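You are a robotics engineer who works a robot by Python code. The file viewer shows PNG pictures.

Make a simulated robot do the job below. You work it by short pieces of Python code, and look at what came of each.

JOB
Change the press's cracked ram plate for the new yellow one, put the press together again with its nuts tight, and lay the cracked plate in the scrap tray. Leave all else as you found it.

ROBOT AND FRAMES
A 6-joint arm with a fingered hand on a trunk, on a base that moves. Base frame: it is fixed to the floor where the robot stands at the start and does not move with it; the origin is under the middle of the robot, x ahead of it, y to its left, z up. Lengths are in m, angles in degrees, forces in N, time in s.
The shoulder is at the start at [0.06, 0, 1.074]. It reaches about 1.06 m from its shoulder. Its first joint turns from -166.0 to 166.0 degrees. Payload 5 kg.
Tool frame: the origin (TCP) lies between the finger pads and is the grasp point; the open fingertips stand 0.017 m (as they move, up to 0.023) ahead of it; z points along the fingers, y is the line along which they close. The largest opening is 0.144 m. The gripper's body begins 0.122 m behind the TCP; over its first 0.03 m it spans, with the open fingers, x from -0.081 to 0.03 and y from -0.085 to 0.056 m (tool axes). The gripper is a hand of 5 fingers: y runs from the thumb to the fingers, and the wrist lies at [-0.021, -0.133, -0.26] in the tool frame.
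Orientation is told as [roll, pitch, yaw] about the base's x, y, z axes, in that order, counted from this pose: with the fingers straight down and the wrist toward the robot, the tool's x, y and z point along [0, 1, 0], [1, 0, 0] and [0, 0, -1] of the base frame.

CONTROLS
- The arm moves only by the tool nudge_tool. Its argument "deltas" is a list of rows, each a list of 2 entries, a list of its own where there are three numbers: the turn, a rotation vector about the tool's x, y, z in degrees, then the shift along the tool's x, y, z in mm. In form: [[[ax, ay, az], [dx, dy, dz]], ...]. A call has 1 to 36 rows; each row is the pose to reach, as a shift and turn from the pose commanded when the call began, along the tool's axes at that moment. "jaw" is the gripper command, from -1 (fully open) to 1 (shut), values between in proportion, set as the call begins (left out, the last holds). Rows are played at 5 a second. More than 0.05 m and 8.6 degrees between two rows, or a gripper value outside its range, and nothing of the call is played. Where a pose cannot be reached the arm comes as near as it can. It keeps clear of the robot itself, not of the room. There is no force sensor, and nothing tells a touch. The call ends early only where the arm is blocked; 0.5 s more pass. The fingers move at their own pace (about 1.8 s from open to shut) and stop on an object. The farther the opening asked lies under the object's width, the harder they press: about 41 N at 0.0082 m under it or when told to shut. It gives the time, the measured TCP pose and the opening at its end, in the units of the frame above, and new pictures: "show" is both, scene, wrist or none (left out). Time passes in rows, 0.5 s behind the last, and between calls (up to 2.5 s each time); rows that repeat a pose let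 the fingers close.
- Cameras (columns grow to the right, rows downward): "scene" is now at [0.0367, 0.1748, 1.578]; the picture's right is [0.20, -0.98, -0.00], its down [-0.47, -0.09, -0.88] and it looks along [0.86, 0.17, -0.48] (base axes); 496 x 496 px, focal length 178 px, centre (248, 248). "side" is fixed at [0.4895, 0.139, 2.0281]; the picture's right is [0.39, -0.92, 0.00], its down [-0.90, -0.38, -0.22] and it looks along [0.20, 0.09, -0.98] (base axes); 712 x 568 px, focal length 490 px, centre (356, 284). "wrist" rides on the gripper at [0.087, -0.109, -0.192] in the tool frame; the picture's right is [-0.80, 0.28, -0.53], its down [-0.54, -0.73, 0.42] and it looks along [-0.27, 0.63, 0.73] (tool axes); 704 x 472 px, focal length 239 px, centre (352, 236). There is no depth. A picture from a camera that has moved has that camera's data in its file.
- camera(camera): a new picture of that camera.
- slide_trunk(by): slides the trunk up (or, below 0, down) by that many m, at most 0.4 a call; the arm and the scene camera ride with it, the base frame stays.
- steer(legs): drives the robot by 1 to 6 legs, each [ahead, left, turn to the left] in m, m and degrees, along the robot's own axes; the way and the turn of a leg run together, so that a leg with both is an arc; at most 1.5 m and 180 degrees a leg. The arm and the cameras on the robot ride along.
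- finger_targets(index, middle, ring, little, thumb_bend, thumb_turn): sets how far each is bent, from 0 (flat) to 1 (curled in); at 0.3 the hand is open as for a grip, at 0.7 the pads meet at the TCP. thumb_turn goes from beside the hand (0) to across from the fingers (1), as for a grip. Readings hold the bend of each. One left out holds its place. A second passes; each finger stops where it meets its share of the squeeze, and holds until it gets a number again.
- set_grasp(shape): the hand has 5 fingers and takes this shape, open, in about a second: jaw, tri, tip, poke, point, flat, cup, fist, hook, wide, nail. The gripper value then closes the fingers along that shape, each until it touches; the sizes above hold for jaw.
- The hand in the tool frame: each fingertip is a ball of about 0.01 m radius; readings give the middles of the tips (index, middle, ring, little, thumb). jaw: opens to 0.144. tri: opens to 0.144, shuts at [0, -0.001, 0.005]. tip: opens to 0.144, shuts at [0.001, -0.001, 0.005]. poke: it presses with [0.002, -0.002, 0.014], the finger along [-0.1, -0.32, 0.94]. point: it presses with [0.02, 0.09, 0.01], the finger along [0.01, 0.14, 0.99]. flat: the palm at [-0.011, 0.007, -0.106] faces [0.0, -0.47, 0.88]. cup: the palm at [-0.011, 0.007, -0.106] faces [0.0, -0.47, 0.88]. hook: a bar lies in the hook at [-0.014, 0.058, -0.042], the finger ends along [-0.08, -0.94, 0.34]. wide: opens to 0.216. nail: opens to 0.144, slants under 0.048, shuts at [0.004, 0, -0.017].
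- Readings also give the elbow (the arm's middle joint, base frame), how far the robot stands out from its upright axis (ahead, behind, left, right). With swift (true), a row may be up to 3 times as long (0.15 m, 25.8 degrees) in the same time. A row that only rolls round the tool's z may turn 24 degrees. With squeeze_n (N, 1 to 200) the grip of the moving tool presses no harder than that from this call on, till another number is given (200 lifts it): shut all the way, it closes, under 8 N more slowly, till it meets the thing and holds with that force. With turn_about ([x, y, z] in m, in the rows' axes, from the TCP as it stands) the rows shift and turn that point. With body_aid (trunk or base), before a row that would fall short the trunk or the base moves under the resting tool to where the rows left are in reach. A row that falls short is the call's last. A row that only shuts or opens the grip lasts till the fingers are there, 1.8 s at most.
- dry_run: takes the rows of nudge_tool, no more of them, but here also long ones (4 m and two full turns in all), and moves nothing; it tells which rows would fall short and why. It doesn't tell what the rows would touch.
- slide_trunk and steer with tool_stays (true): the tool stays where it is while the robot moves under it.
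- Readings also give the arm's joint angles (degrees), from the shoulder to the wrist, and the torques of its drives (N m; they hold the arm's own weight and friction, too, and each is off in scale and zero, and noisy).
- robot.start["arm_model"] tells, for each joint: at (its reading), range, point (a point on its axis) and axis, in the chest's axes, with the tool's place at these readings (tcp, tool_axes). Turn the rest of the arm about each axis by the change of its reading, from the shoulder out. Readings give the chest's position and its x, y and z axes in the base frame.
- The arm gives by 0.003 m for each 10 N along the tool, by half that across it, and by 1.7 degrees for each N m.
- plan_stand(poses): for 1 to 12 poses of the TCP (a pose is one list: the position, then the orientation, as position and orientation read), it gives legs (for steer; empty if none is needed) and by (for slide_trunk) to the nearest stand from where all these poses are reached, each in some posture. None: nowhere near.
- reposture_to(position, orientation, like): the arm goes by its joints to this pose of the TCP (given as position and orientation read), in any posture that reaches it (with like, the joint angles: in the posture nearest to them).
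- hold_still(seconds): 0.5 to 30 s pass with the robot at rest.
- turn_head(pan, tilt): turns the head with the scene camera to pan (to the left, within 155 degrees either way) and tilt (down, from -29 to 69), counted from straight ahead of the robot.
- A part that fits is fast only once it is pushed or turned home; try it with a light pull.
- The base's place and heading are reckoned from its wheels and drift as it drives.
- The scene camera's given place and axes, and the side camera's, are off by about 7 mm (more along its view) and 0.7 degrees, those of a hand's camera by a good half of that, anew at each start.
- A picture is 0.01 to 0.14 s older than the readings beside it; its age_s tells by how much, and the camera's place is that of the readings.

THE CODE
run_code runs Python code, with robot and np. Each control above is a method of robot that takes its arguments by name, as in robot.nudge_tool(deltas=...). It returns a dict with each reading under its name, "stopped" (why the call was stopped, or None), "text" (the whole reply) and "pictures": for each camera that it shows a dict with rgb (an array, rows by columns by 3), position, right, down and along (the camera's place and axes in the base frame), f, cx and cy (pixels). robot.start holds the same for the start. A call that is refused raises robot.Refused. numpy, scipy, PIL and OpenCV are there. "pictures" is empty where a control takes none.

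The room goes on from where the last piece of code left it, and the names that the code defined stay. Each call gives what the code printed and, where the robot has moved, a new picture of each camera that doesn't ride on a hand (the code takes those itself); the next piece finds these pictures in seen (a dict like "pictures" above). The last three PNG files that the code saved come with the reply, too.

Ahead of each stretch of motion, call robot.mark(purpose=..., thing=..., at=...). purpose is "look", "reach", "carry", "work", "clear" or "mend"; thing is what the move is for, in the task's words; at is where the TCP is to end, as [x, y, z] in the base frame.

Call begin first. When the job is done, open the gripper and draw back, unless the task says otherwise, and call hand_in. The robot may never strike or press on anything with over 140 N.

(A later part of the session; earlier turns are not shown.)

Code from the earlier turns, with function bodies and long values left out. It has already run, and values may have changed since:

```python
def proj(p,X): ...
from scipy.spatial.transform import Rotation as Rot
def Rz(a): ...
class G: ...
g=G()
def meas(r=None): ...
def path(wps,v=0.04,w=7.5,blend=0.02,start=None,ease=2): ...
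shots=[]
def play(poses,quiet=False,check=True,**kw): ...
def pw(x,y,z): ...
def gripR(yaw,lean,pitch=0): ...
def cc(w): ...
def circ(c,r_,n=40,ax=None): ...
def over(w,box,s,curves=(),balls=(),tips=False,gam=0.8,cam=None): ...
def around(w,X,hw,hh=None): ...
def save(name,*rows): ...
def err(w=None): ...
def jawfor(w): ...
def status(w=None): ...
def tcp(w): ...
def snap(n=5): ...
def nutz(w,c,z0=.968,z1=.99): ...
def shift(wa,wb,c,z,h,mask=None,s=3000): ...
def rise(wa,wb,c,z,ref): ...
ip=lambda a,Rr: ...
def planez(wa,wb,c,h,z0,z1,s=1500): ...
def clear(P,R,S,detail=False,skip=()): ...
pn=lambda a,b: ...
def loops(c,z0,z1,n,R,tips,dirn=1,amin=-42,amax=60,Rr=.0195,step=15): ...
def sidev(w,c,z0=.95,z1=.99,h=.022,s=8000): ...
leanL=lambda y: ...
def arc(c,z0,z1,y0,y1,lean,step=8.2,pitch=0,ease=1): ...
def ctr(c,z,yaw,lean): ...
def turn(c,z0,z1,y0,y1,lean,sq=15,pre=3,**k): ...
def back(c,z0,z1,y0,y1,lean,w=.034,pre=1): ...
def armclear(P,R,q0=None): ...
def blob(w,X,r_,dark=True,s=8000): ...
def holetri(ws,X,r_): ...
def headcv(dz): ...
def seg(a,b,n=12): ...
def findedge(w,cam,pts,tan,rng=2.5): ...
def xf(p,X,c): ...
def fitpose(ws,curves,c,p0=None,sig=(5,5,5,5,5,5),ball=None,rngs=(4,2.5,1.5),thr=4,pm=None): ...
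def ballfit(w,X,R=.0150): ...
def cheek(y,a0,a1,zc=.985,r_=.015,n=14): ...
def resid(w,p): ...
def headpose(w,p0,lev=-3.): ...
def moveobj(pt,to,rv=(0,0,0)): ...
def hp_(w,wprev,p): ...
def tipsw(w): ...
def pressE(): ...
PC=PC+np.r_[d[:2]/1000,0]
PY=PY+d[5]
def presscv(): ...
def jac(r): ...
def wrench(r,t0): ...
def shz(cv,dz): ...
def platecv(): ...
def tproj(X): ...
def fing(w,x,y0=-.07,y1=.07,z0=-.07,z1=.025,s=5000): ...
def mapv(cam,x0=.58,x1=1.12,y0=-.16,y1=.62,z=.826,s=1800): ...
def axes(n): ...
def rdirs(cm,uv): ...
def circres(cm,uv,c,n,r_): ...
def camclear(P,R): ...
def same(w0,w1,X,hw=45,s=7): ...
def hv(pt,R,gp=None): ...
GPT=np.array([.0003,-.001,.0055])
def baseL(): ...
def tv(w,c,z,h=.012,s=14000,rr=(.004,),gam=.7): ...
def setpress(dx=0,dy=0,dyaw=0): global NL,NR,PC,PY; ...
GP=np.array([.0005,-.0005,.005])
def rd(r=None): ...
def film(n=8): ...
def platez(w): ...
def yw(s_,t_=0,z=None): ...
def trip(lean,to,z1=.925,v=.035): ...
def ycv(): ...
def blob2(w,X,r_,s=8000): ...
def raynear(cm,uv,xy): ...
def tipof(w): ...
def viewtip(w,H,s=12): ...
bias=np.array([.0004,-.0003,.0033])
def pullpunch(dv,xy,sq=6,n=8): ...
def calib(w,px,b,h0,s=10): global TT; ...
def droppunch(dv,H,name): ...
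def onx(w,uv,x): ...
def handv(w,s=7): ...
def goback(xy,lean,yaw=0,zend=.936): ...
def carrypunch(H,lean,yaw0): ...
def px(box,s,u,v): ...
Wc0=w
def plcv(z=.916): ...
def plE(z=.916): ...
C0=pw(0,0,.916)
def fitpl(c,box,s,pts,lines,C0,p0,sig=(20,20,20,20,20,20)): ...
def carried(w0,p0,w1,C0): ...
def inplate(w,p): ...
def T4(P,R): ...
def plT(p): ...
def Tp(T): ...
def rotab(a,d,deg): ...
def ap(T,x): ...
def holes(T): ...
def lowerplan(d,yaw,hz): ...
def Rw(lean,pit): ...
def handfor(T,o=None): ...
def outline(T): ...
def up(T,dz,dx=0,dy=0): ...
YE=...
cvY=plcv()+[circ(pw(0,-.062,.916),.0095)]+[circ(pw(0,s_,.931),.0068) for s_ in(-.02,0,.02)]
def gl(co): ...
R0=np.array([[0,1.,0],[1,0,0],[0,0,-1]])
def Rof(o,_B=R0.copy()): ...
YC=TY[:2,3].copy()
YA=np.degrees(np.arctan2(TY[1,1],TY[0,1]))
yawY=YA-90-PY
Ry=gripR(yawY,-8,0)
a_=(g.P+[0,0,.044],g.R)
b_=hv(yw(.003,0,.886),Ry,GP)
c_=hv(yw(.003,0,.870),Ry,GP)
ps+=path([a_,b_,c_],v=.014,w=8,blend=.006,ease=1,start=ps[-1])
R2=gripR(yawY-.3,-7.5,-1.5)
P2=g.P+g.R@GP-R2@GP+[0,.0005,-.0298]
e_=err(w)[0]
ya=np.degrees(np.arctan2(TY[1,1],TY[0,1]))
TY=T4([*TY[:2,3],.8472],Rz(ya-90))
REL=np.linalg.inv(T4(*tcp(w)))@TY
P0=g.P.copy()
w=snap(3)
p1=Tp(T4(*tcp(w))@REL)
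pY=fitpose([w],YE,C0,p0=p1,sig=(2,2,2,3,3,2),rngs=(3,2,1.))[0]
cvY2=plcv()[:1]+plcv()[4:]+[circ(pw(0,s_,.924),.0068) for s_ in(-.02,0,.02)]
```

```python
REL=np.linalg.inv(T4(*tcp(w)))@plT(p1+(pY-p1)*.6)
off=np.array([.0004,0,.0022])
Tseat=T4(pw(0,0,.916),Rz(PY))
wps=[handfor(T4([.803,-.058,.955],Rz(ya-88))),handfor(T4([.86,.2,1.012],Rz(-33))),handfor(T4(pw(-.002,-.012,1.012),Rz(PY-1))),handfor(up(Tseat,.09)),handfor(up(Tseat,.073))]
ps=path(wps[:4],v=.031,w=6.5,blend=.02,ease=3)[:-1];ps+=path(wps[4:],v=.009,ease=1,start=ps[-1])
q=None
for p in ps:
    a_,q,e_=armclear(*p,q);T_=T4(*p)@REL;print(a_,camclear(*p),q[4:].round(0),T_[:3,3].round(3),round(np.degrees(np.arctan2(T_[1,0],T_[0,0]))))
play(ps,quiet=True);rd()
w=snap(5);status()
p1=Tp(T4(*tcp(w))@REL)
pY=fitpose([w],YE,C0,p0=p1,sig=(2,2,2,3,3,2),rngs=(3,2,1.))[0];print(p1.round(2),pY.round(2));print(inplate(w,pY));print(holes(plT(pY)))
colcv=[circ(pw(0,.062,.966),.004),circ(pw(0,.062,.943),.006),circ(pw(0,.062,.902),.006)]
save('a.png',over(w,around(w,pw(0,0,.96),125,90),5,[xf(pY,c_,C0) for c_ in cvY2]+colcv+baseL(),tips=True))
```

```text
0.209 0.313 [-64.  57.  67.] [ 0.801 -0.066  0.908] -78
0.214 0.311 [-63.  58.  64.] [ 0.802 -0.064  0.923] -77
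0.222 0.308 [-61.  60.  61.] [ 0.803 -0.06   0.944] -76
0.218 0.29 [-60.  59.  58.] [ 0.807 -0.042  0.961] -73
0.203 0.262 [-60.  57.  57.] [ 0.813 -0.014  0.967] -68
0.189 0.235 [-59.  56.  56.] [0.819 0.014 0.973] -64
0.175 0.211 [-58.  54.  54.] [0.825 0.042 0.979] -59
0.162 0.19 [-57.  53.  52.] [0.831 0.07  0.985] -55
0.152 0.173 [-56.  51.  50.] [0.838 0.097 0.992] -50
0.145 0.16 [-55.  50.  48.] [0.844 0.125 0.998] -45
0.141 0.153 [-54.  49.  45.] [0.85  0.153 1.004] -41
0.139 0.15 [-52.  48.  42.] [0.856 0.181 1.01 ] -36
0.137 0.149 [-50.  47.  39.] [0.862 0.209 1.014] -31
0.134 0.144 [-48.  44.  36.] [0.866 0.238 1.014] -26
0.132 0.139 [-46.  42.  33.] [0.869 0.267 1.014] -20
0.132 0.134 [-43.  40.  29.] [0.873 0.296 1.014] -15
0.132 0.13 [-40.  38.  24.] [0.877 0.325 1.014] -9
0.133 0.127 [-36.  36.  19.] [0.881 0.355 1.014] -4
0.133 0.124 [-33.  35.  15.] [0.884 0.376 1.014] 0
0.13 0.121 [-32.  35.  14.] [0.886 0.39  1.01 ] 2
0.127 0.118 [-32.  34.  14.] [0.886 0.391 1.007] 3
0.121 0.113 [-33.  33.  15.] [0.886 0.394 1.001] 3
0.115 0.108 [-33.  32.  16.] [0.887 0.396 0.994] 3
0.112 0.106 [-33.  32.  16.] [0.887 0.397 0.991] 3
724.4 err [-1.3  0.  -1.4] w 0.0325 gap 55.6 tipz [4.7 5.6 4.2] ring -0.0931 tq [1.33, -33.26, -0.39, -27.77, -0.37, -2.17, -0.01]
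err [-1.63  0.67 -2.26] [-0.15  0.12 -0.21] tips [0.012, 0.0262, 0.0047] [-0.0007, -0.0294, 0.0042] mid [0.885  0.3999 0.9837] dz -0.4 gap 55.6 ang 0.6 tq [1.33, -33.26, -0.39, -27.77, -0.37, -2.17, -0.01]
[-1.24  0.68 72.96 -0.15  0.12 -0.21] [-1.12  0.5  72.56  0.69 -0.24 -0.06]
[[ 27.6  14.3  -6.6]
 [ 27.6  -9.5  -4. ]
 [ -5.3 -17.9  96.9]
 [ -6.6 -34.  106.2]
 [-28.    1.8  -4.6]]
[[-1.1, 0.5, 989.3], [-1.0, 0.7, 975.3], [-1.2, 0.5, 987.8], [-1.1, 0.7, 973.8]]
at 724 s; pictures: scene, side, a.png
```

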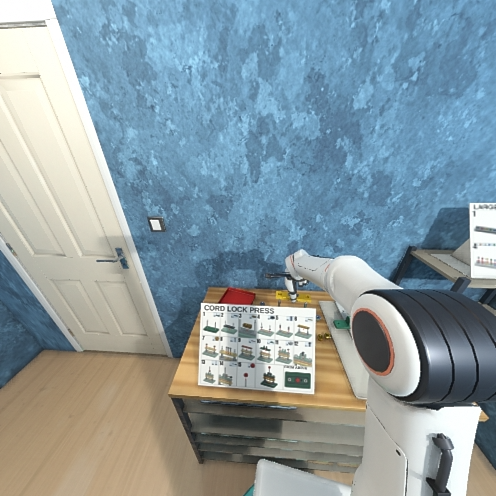

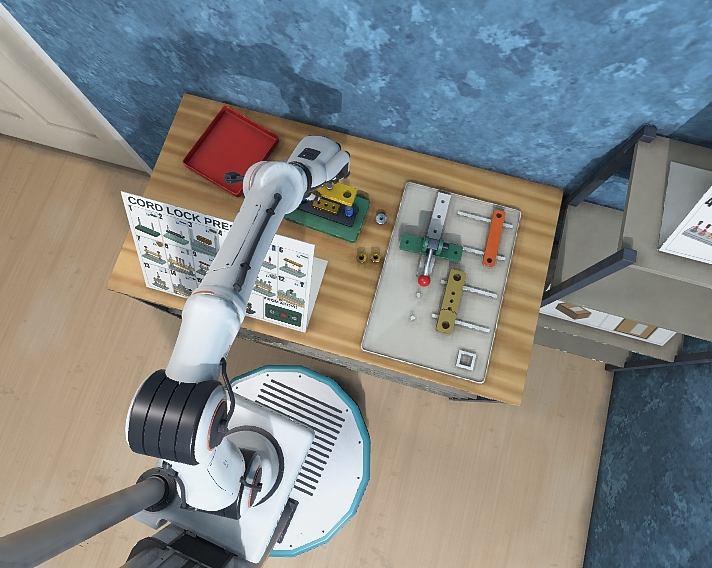

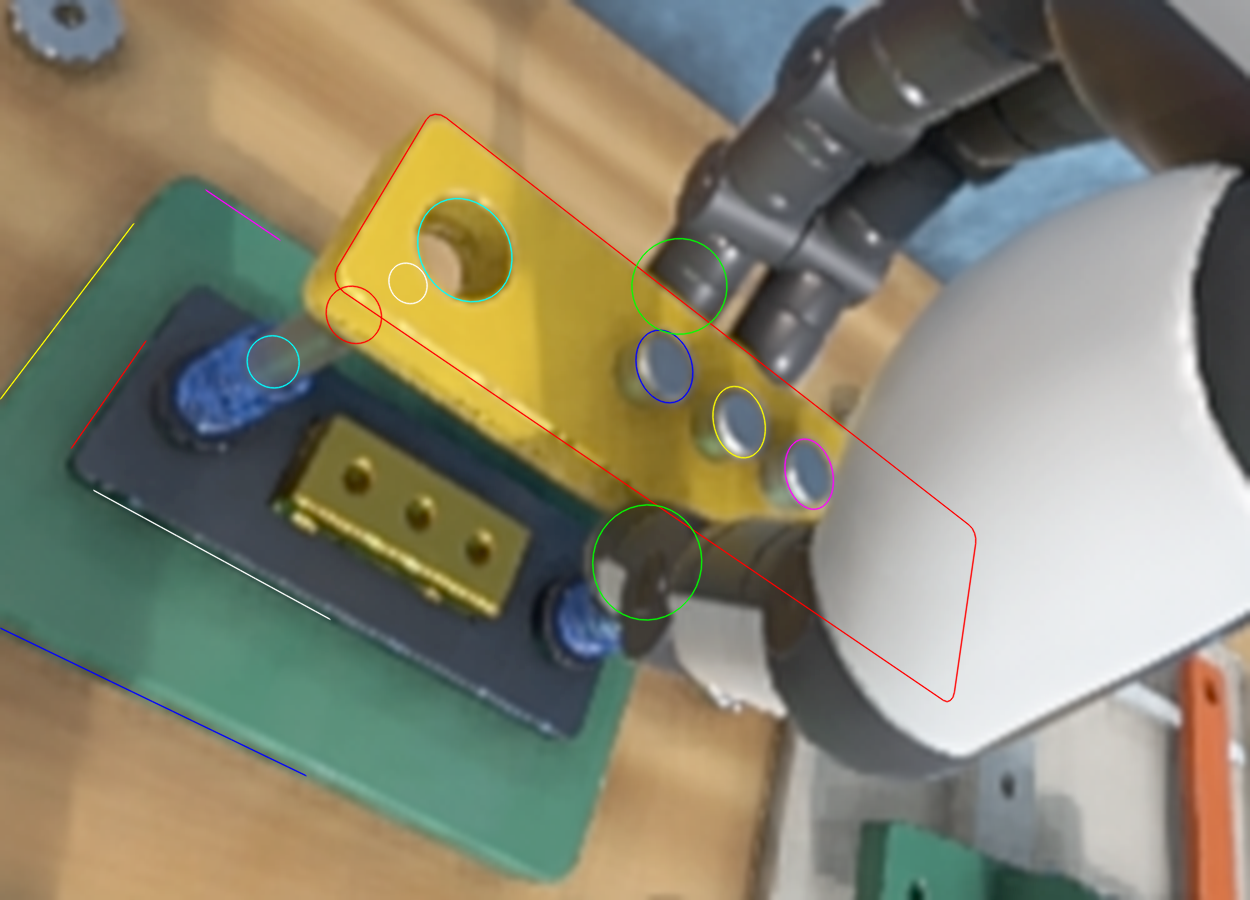

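```python
Wy1=w
P0=g.P.copy();cor=np.array([.0012,-.0005,0])
ps=path([(P0+cor+[0,0,-.008],g.R),(P0+cor+[0,0,-.066],g.R)],v=.008,blend=.003,ease=2)
play(ps,quiet=True);rd()
w=snap(6);status()
p1=Tp(T4(*tcp(w))@REL)
pY=fitpose([w],YE,C0,p0=p1,sig=(2,2,1,1.5,1.5,2),rngs=(3,2,1.))[0];print(p1.round(2),pY.round(2));print(inplate(w,pY));print(holes(plT(pY)))
save('a.png',over(w,around(w,pw(0,0.02,.92),95,70),7,[xf(pY,c_,C0) for c_ in cvY2]+colcv+baseL(),tips=True))
```

```text
727.0 err [-0.3 -1.5 -2.1] w 0.0325 gap 55.6 tipz [4.7 5.6 4.2] ring -0.0931 tq [0.84, -35.23, -0.53, -24.68, -0.59, -2.04, 0.06]
err [-0.08 -0.11 -2.88] [-0.12  0.16 -0.22] tips [0.012, 0.0262, 0.0047] [-0.0007, -0.0294, 0.0042] mid [0.8877 0.3986 0.917 ] dz -0.5 gap 55.6 ang 0.6 tq [0.84, -35.23, -0.53, -24.68, -0.59, -2.04, 0.06]
[ 1.51 -0.61  6.33 -0.12  0.16 -0.22] [ 1.41 -0.61  6.17  0.62  0.4  -0.22]
[[ 27.8  14.2  -6.5]
 [ 27.9  -9.6  -3.9]
 [ -6.  -18.2  96.6]
 [ -7.4 -34.3 105.9]
 [-27.8   1.5  -5.1]]
[[1.7, -0.6, 922.9], [1.6, -0.4, 908.9], [1.2, -0.6, 921.5], [1.1, -0.5, 907.5]]
at 727 s; pictures: scene, side, a.png
```

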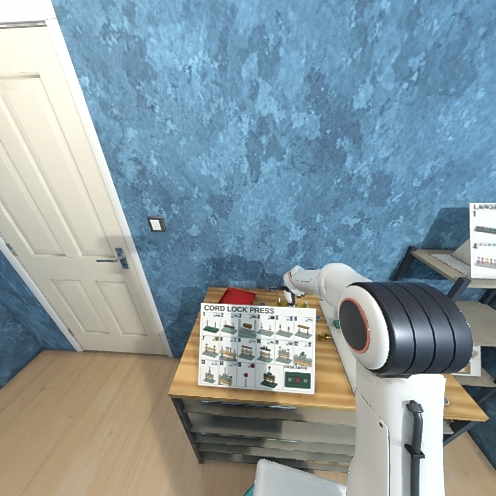

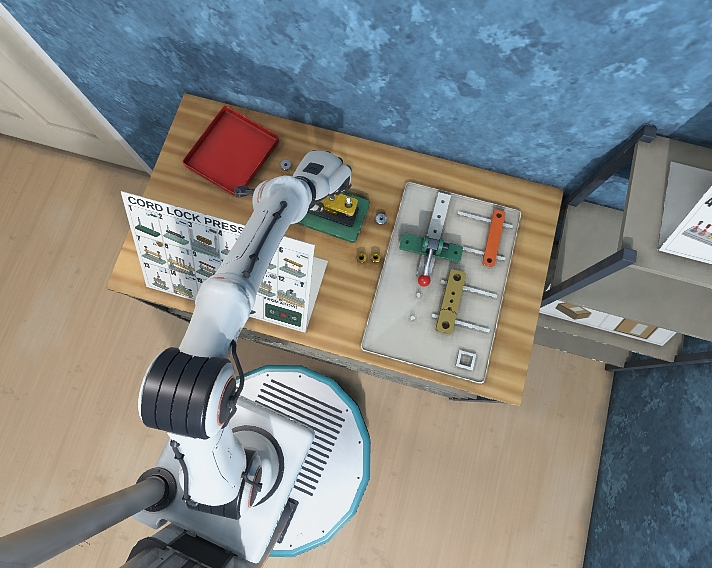

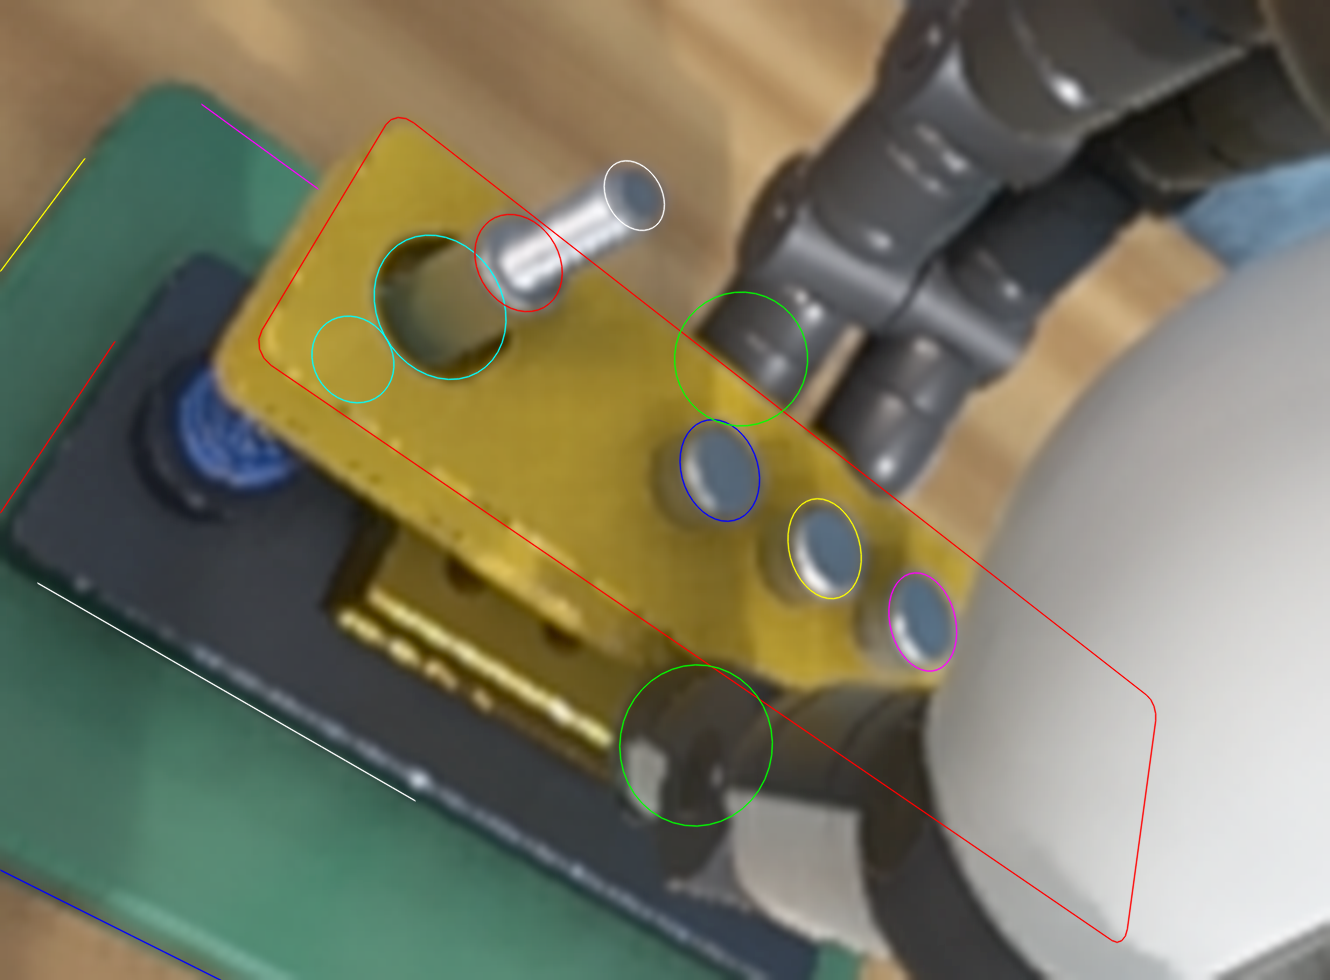

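```python
play(path([(g.P+[-.0012,-.0003,-.005],g.R)],v=.0025,ease=1),quiet=True);rd()
w=snap(6);status()
p1=Tp(T4(*tcp(w))@REL)
pY=fitpose([w],YE,C0,p0=p1,sig=(2,2,1,1.5,1.5,2),rngs=(3,2,1.))[0];print(p1.round(2),pY.round(2));print(inplate(w,pY));print(holes(plT(pY)))
for w_ in (Wc0,shots[shots.index(Wc0)+1] if False else Wc0): print('cracked',fitpose([w_],YE,C0,sig=(2,2,1,1.5,1.5,2),rngs=(3,2,1.))[0].round(2))
save('a.png',over(w,around(w,pw(0,0.02,.92),95,70),7,[xf(pY,c_,C0) for c_ in cvY2]+colcv+baseL(),tips=True))
```

```text
728.1 err [-1.7 -0.8 -2.2] w 0.0327 gap 54.2 tipz [5.  6.3 4.6] ring -0.0931 tq [1.02, -33.94, -0.35, -22.69, -0.32, -1.31, 0.01]
err [-0.12 -0.15 -2.59] [-0.15  0.05 -0.16] tips [0.0121, 0.026, 0.005] [0.0001, -0.028, 0.0046] mid [0.8872 0.3987 0.9118] dz -0.4 gap 54.3 ang -0.0 tq [1.02, -33.94, -0.35, -22.69, -0.32, -1.31, 0.01]
[ 0.28 -0.94  1.62 -0.15  0.05 -0.16] [ 0.35 -0.8   1.39  0.72  0.5  -0.14]
[[ 27.5  14.1  -6.7]
 [ 28.   -9.6  -4.4]
 [ -6.6 -18.1  96.7]
 [ -8.  -34.2 106. ]
 [-26.5   2.1  -5.6]]
[[0.5, -0.8, 918.2], [0.4, -0.6, 904.2], [0.2, -0.8, 916.6], [0.1, -0.6, 902.6]]
cracked [-0.58 -0.51  0.04  0.94 -0.88  0.26]
cracked [-0.58 -0.51  0.04  0.94 -0.88  0.26]
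at 728 s; pictures: scene, side, a.png
```

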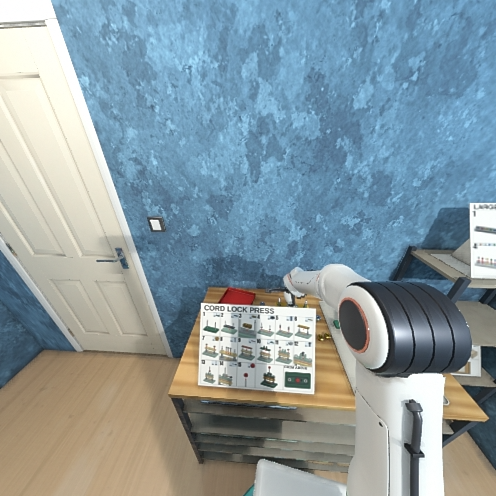

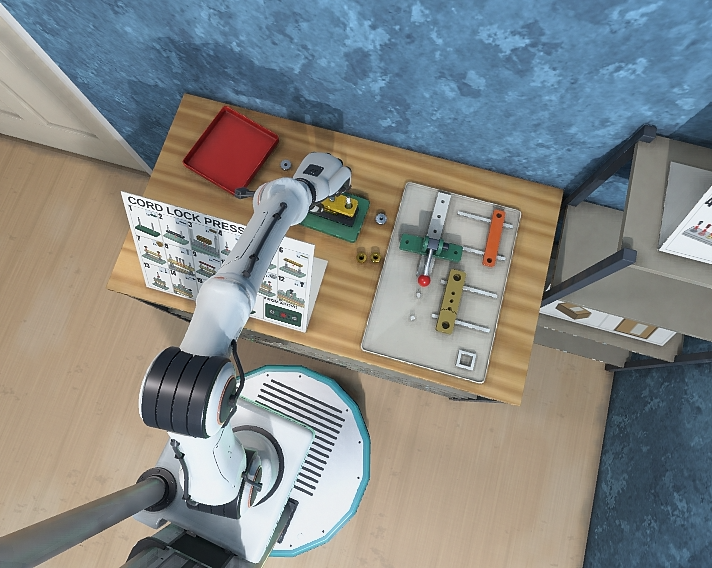

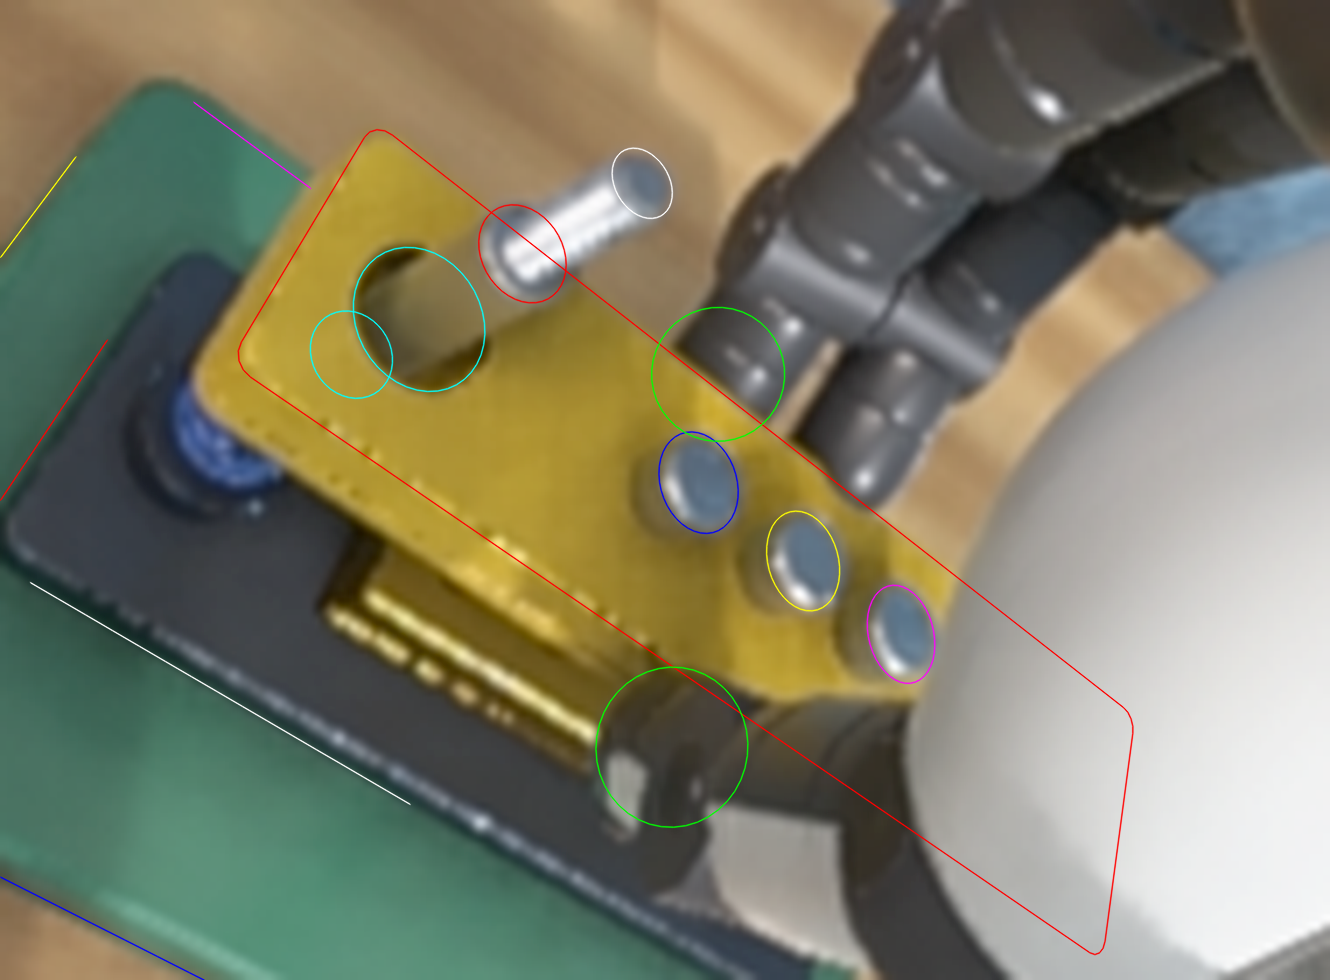

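```python
robot.mark(purpose='work',thing='yellow ram plate',at=[*PC[:2],.913])
P0=g.P+[-.0003,.0002,0]
play([(P0+[0,0,-d*.001],g.R) for d in (1.5,3.5,5.5)],quiet=True);rd()
robot.mark(purpose='clear',thing='yellow ram plate',at=[*PC[:2],.93])
play([(P0+[0,0,-.0045],g.R),(P0+[0,0,-.003],g.R),(P0+[0,0,-.001],g.R)],jaw=jawfor(.048),quiet=True);rd()
w=snap(6);status()
pY=fitpose([w],YE,C0,sig=(2,2,1,1.5,1.5,2),rngs=(3,2,1.))[0];print(pY.round(2));print(holes(plT(pY)))
save('a.png',over(w,around(w,pw(0,0.02,.92),95,70),7,cvY2+colcv+baseL(),tips=True))
```

```text
729.2 err [-1.2  2.5 14.6] w 0.0273 gap 18.6 tipz [ 4.1 -1.3 -3.6] ring -0.0931 tq [1.57, -12.82, -0.66, -5.9, -0.07, 0.29, -0.52]
730.5 err [-0.9 -0.9 -2.1] w 0.0466 gap 69.5 tipz [6.4 4.9 4. ] ring -0.0789 tq [0.89, -32.28, -0.19, -24.08, -0.26, -1.52, -0.04]
err [-0.77  0.19 -2.18] [-0.15  0.18 -0.22] tips [0.0131, 0.0337, 0.0064] [-0.0001, -0.0347, 0.004] mid [0.8871 0.3992 0.9116] dz -1.0 gap 69.5 ang -0.0 tq [0.89, -32.28, -0.19, -24.08, -0.26, -1.52, -0.04]
[ 0.13 -0.51 -0.26  0.36  0.05  0.54]
[[-0.5, -0.5, 916.1], [-0.5, -0.5, 902.1], [0.7, -0.5, 915.4], [0.7, -0.4, 901.4]]
at 731 s; pictures: scene, side, a.png
```

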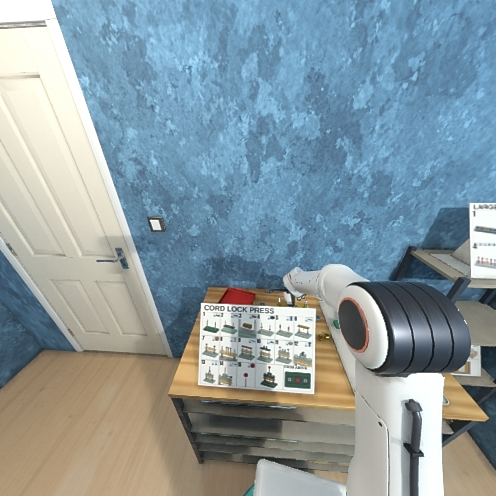

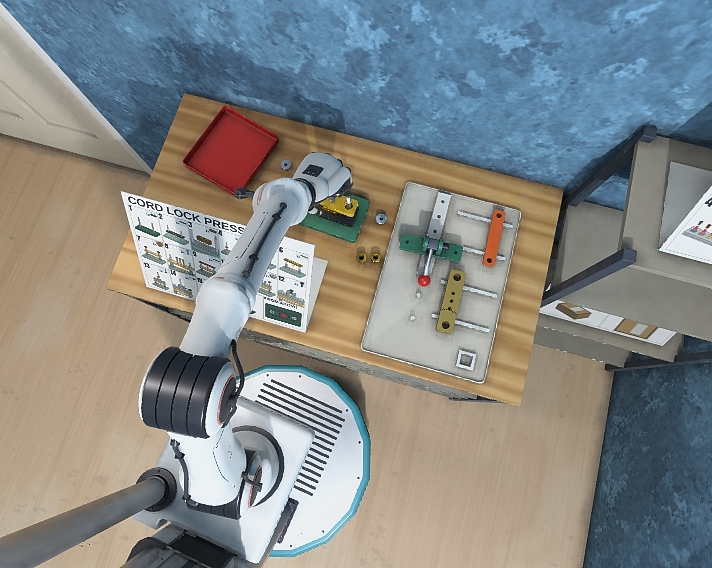

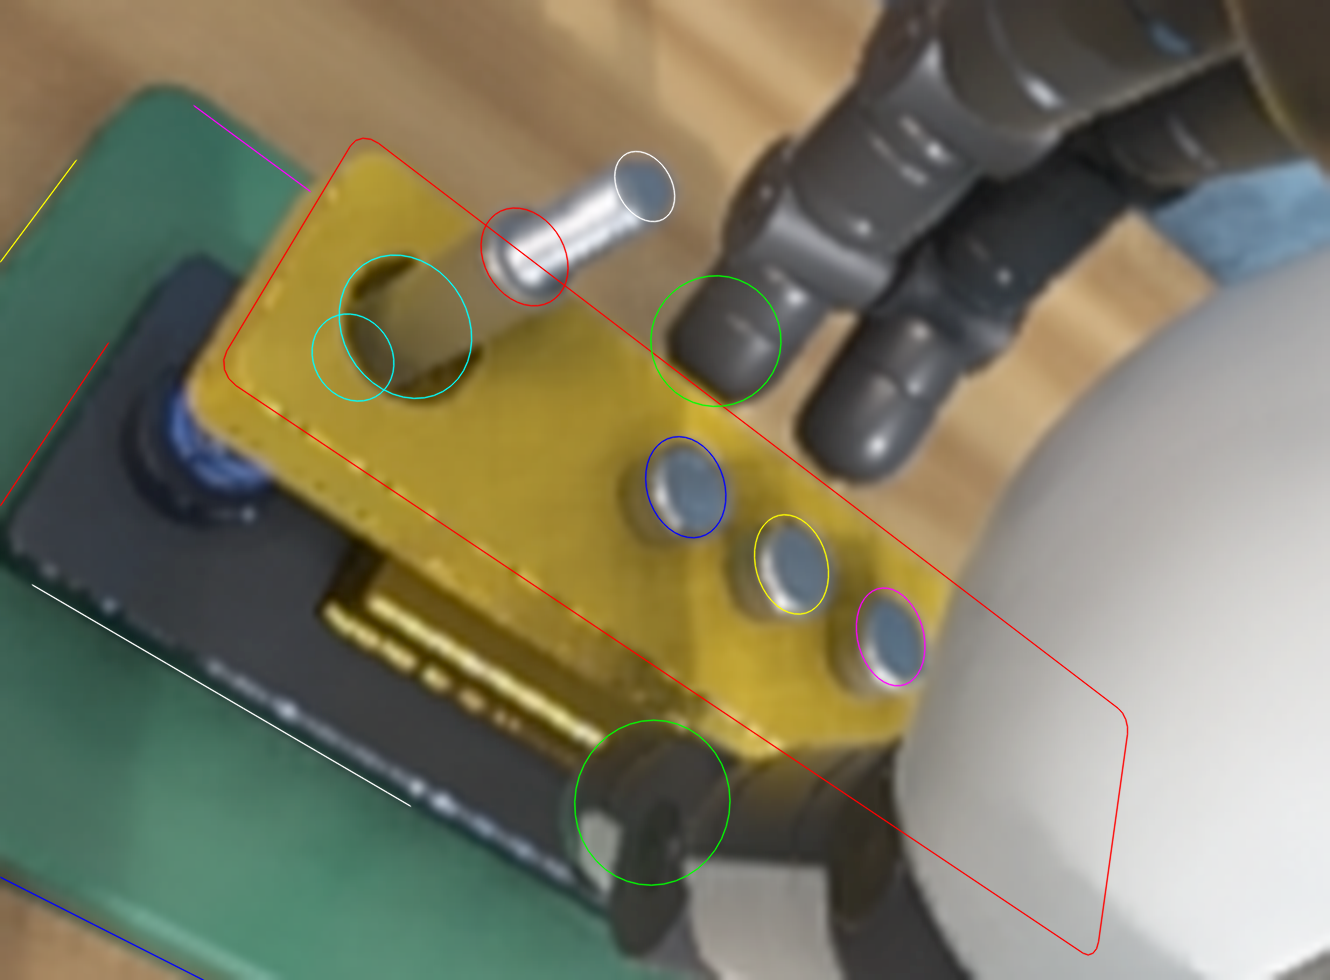

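```python
BRp=np.array([.815,.231,.845]);BLp=np.array([.795,.266,.845])
cand=[s_ for s_ in shots if s_['r']['clock']>660]
ims=[];use=[]
for s_ in cand:
    cm=cc(s_);uv=proj(cm,(BRp+BLp)/2);d=((BRp+BLp)/2-cm['position'])
    if d@cm['along']>.1 and 30<uv[0]<674 and 30<uv[1]<445: use.append(s_)
print([(s_['r']['clock'],proj(cc(s_),BRp).round().tolist()) for s_ in use])
ims=[tv(s_,(BRp+BLp)/2,.845,h=.04,s=4000,rr=()) for s_ in use[::2]]
save('a.png',ims[:4],ims[4:8]) if len(ims)>4 else save('a.png',ims)
for B_ in (BRp,BLp):
  for yaw in (-30,0,22,40):
    print(B_[:2],yaw,[(lean,camclear(*hv(B_-[0,0,.004],gripR(yaw,lean,0),GPT)),armclear(*hv(B_-[0,0,.004],gripR(yaw,lean,0),GPT))[0]) for lean in (0,8,15,22)])
```

```text
[(666.6, [357.0, 417.0]), (668.4, [388.0, 424.0]), (670.7, [381.0, 426.0]), (675.3, [387.0, 424.0]), (676.3, [397.0, 427.0]), (678.6, [402.0, 431.0]), (680.9, [395.0, 424.0]), (682.6, [374.0, 397.0]), (684.9, [350.0, 374.0]), (684.9, [350.0, 374.0]), (686.8, [356.0, 379.0]), (688.6, [367.0, 395.0]), (724.4, [354.0, 417.0]), (727.0, [388.0, 428.0]), (728.1, [391.0, 428.0]), (730.5, [392.0, 427.0])]
[0.815 0.231] -30 [(0, 0.056, 0.02), (8, 0.037, 0.053), (15, 0.033, 0.081), (22, 0.048, 0.106)]
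[0.815 0.231] 0 [(0, 0.019, 0.084), (8, 0.047, 0.117), (15, 0.073, 0.146), (22, 0.1, 0.172)]
[0.815 0.231] 22 [(0, 0.068, 0.126), (8, 0.093, 0.154), (15, 0.116, 0.176), (22, 0.141, 0.194)]
[0.815 0.231] 40 [(0, 0.111, 0.151), (8, 0.131, 0.171), (15, 0.151, 0.185), (22, 0.172, 0.196)]
[0.795 0.266] -30 [(0, 0.042, 0.01), (8, 0.023, 0.037), (15, 0.008, 0.061), (22, 0.011, 0.084)]
[0.795 0.266] 0 [(0, 0.011, 0.059), (8, 0.02, 0.089), (15, 0.042, 0.116), (22, 0.066, 0.142)]
[0.795 0.266] 22 [(0, 0.044, 0.095), (8, 0.063, 0.124), (15, 0.083, 0.147), (22, 0.106, 0.167)]
[0.795 0.266] 40 [(0, 0.082, 0.12), (8, 0.098, 0.142), (15, 0.116, 0.158), (22, 0.135, 0.172)]
at 731 s; pictures: a.png
```

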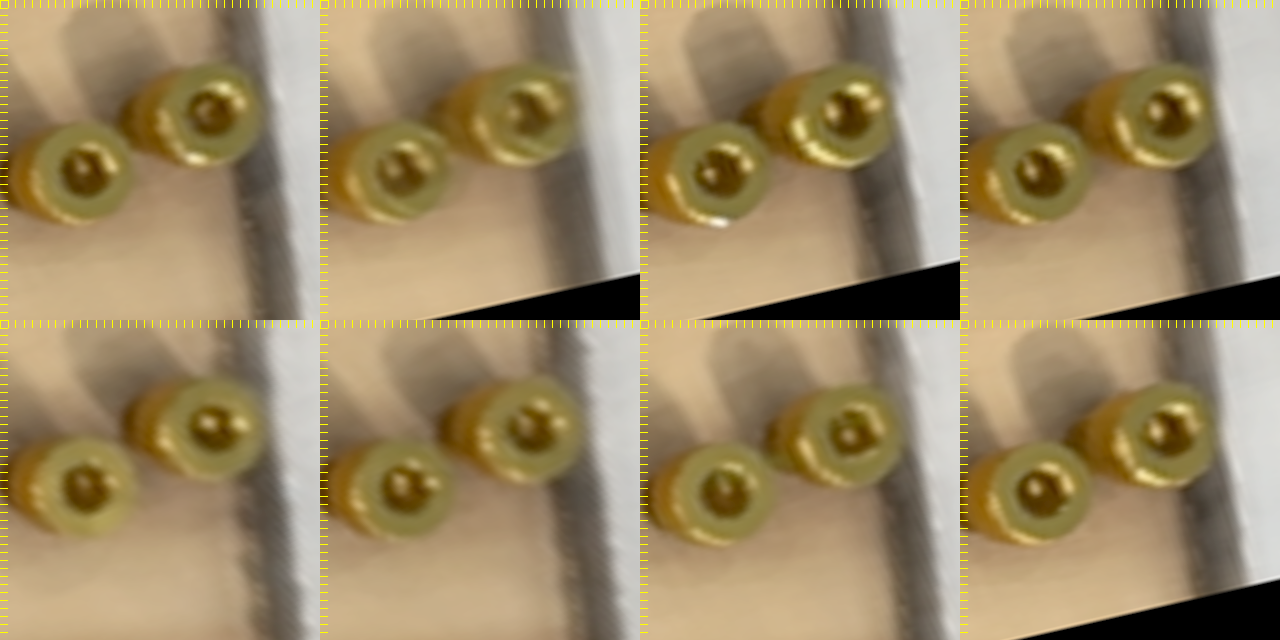

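```python
BLp=np.array([.8017,.268,.845]);BRp=np.array([.8168,.236,.845])
GB=np.array([0,.0007,.005]);Rb=gripR(27,2,0)
robot.mark(purpose='reach',thing='left bush',at=[*BLp[:2],.846])
wps=[hv(pw(0,.001,.975),gripR(3,-5,0),GP),hv([.865,.37,.99],gripR(12,-1,0),GP),hv([.815,.285,.96],gripR(25,2,0),GB),hv(BLp+[0,0,.06],Rb,GB)]
ps=path(wps,v=.028,w=6,blend=.015,ease=2)[:-1];ps+=path([hv(BLp+[0,0,.022],Rb,GB)],v=.016,ease=1,start=ps[-1])
q=None
for p in ps:
    a_,q,e_=armclear(*p,q);print(a_,camclear(*p),q[4:].round(0),(p[0]+p[1]@GB-bias).round(3))
```

```text
0.051 0.07 [-37.  23.  25.] [0.888 0.399 0.919]
0.069 0.077 [-31.  25.  18.] [0.888 0.399 0.938]
0.096 0.094 [-23.  28.   7.] [0.887 0.398 0.965]
0.111 0.101 [ -9.  29. -10.] [0.879 0.387 0.981]
0.116 0.102 [  7.  31. -32.] [0.867 0.37  0.988]
0.116 0.096 [ 17.  33. -48.] [0.853 0.348 0.982]
0.12 0.09 [ 25.  36. -62.] [0.84  0.326 0.975]
0.13 0.088 [ 30.  40. -74.] [0.826 0.304 0.967]
0.139 0.088 [ 33.  43. -83.] [0.815 0.285 0.955]
0.132 0.08 [ 37.  42. -90.] [0.808 0.276 0.93 ]
0.128 0.078 [ 40.  41. -94.] [0.804 0.271 0.913]
0.125 0.075 [ 41.  41. -95.] [0.803 0.27  0.906]
0.119 0.07 [ 44.  40. -98.] [0.803 0.269 0.89 ]
0.115 0.066 [  47.   38. -101.] [0.802 0.268 0.875]
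0.113 0.063 [  48.   38. -102.] [0.802 0.268 0.867]
at 731 s; pictures: none, as the robot has not moved
```

```python
wps=[hv(pw(0,.001,.978),gripR(3,-5,0),GP),hv([.862,.37,.994],gripR(12,-1,0),GP),hv([.815,.29,.978],gripR(25,2,0),GB),hv(BLp+[0,0,.06],Rb,GB)]
ps=path(wps,v=.028,w=6,blend=.015,ease=2)[:-1];ps+=path([hv(BLp+[0,0,.022],Rb,GB)],v=.016,ease=1,start=ps[-1])
play(ps,quiet=True);rd()
w=snap(5);status()
def bushcv(B): return [circ(B,.0125),circ(B,.00625),circ(B-[0,0,.008],.0125),circ(B-[0,0,.022],.0092)]
save('a.png',[over(w,around(w,BLp,60,50),7,bushcv(BLp)+bushcv(BRp)[:2],tips=True),tv(w,BLp,.845,h=.02,s=14000,rr=(.00625,.0125))])
```

```text
734.2 err [-3.1 -1.4 -0.3] w 0.047 gap 69.5 tipz [6.4 4.9 4. ] ring -0.0789 tq [0.12, -30.3, 0.01, -19.61, 1.37, 0.34, -0.09]
err [-1.73 -1.22 -1.87] [ 0.02  0.04 -0.18] tips [0.0131, 0.0337, 0.0064] [-0.0001, -0.0347, 0.004] mid [0.7998 0.2662 0.8686] dz -1.7 gap 69.5 ang 27.1 tq [0.12, -30.3, 0.01, -19.61, 1.37, 0.34, -0.09]
at 734 s; pictures: scene, side, a.png
```

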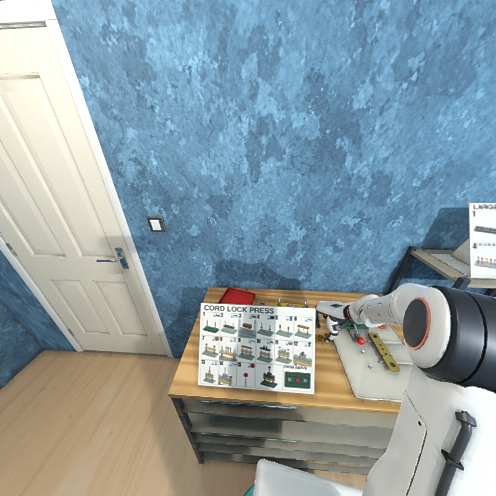

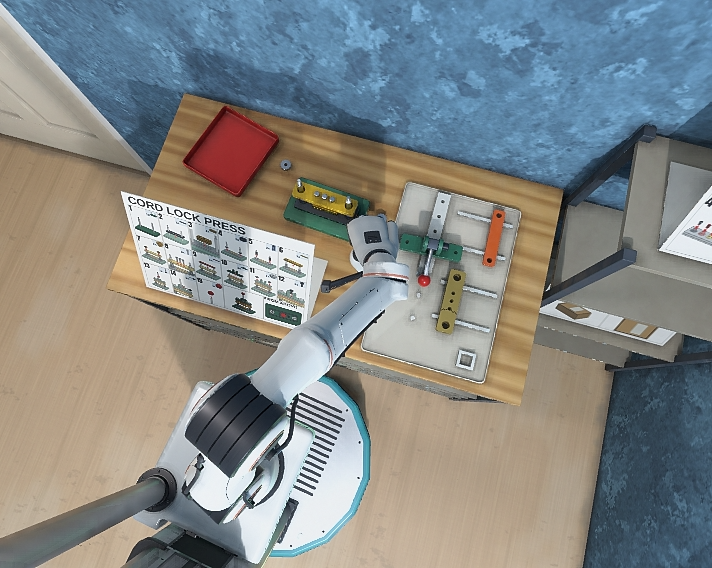

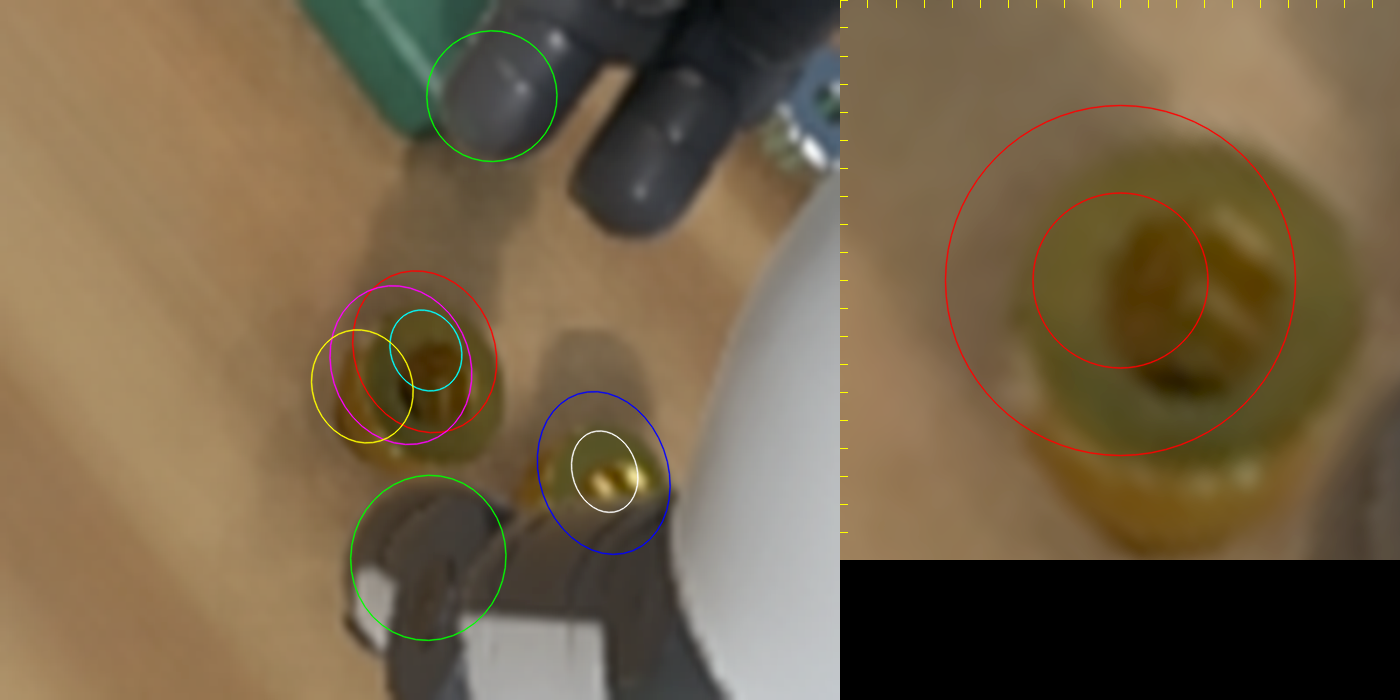

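```python
far=[s_ for s_ in use if s_['r']['clock'] in (666.6,678.6,684.9,724.4,730.5)]
def fitcirc(ws,B,rs=(.0125,),sig=(5,5,5)):
    p,sd_,md=fitpose(ws,[circ(B,r_,32) for r_ in rs],np.array(B),sig=(*sig,.01,.01,.01),rngs=(2.5,1.5,1.));return B+p[:3]/1000,sd_[:3].round(1),round(md,2)
def rayof(w_,X): o_=cc(w_)['position'];d_=X-o_;return o_,d_/np.linalg.norm(d_)
def meet(rays):
    A_=sum(np.eye(3)-np.outer(d_,d_) for o_,d_ in rays);b_=sum((np.eye(3)-np.outer(d_,d_))@o_ for o_,d_ in rays);X_=np.linalg.solve(A_,b_)
    return X_,[round(float(np.linalg.norm(np.cross(X_-o_,d_))*1000),1) for o_,d_ in rays]
print(meet([rayof(w,np.array([.8001,.2629,.845]))]*2+[rayof(far[0],np.array([.8017,.268,.845])),rayof(far[2],np.array([.8025,.2665,.845]))]))
for z in (.845,.842,.839):
    pass
rows_=[]
for z in (.845,.841):
    o_,d_=rayof(w,np.array([.8001,.2629,.845]));B=o_+d_*(z-o_[2])/d_[2];print(B)
    rows_.append([over(w,around(w,B,26,22),11,[circ(B,.0125),circ(B-[0,0,.008],.0125),circ([*B[:2],.823],.0092)],gam=.6),over(far[0],around(far[0],B,20,16),14,[circ(B,.0125),circ(B-[0,0,.008],.0125),circ([*B[:2],.823],.0092)],gam=.7)])
rows_[0].append(over(w,around(w,B,26,22),11,[],gam=.6))
save('a.png',*rows_)
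```

```text
(array([0.8026, 0.2627, 0.8402]), [0.5, 0.5, 1.0, 0.5])
[0.8001 0.2629 0.845 ]
[0.8026 0.2625 0.841 ]
at 734 s; pictures: a.png
```

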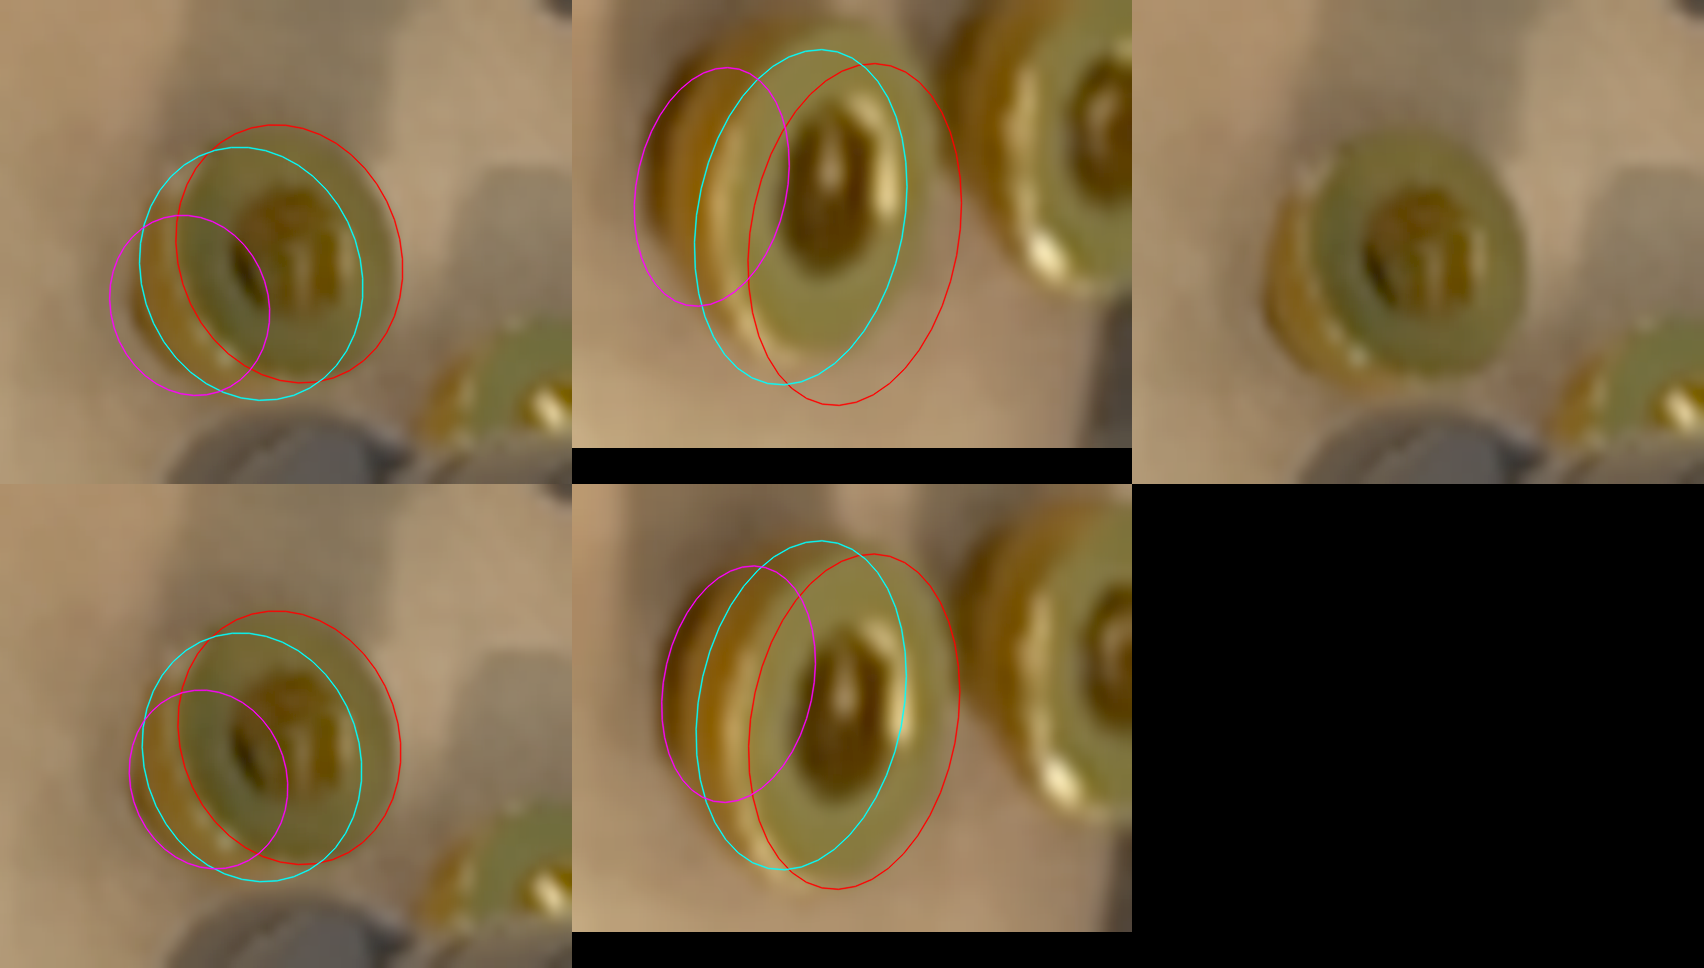

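```python
BLp=np.array([.8026,.2626,.8405]);BRp=np.array([.8178,.231,.8405])
Pt,Rt=tcp(w);d_=BLp-[0,0,.0038]-(Pt+Rt@GB);print(d_)
d_+=[-.0004,-.0004,.0004]
P0=g.P.copy()
play(path([(P0+d_*[1,1,.35],g.R),(P0+d_,g.R)],v=.009,blend=.004,ease=1),jaw=jawfor(.031),squeeze_n=8,quiet=True);rd()
w=snap(3);status();Pt,Rt=tcp(w);print(((BLp-[0,0,.004]-Pt)@Rt*1000).round(1))
save('a.png',over(w,around(w,BLp,50,45),9,bushcv(BLp)[:3]+bushcv(BRp)[:2],tips=True))
```

```text
[ 0.0022 -0.0039 -0.0317]
735.6 err [ 0.4 -2.2 -3.7] w 0.0324 gap 52.5 tipz [6.3 5.1 3.6] ring -0.0781 tq [0.14, -31.71, -0.81, -19.12, 1.3, 0.55, -0.02]
err [ 0.18 -0.16 -3.39] [ 0.03  0.15 -0.17] tips [0.0131, 0.0251, 0.0063] [0.0, -0.0269, 0.0036] mid [0.8027 0.2629 0.8359] dz -2.2 gap 52.5 ang 27.8 tq [0.14, -31.71, -0.81, -19.12, 1.3, 0.55, -0.02]
[ 0.2 -0.9  4.1]
at 736 s; pictures: scene, side, a.png
```

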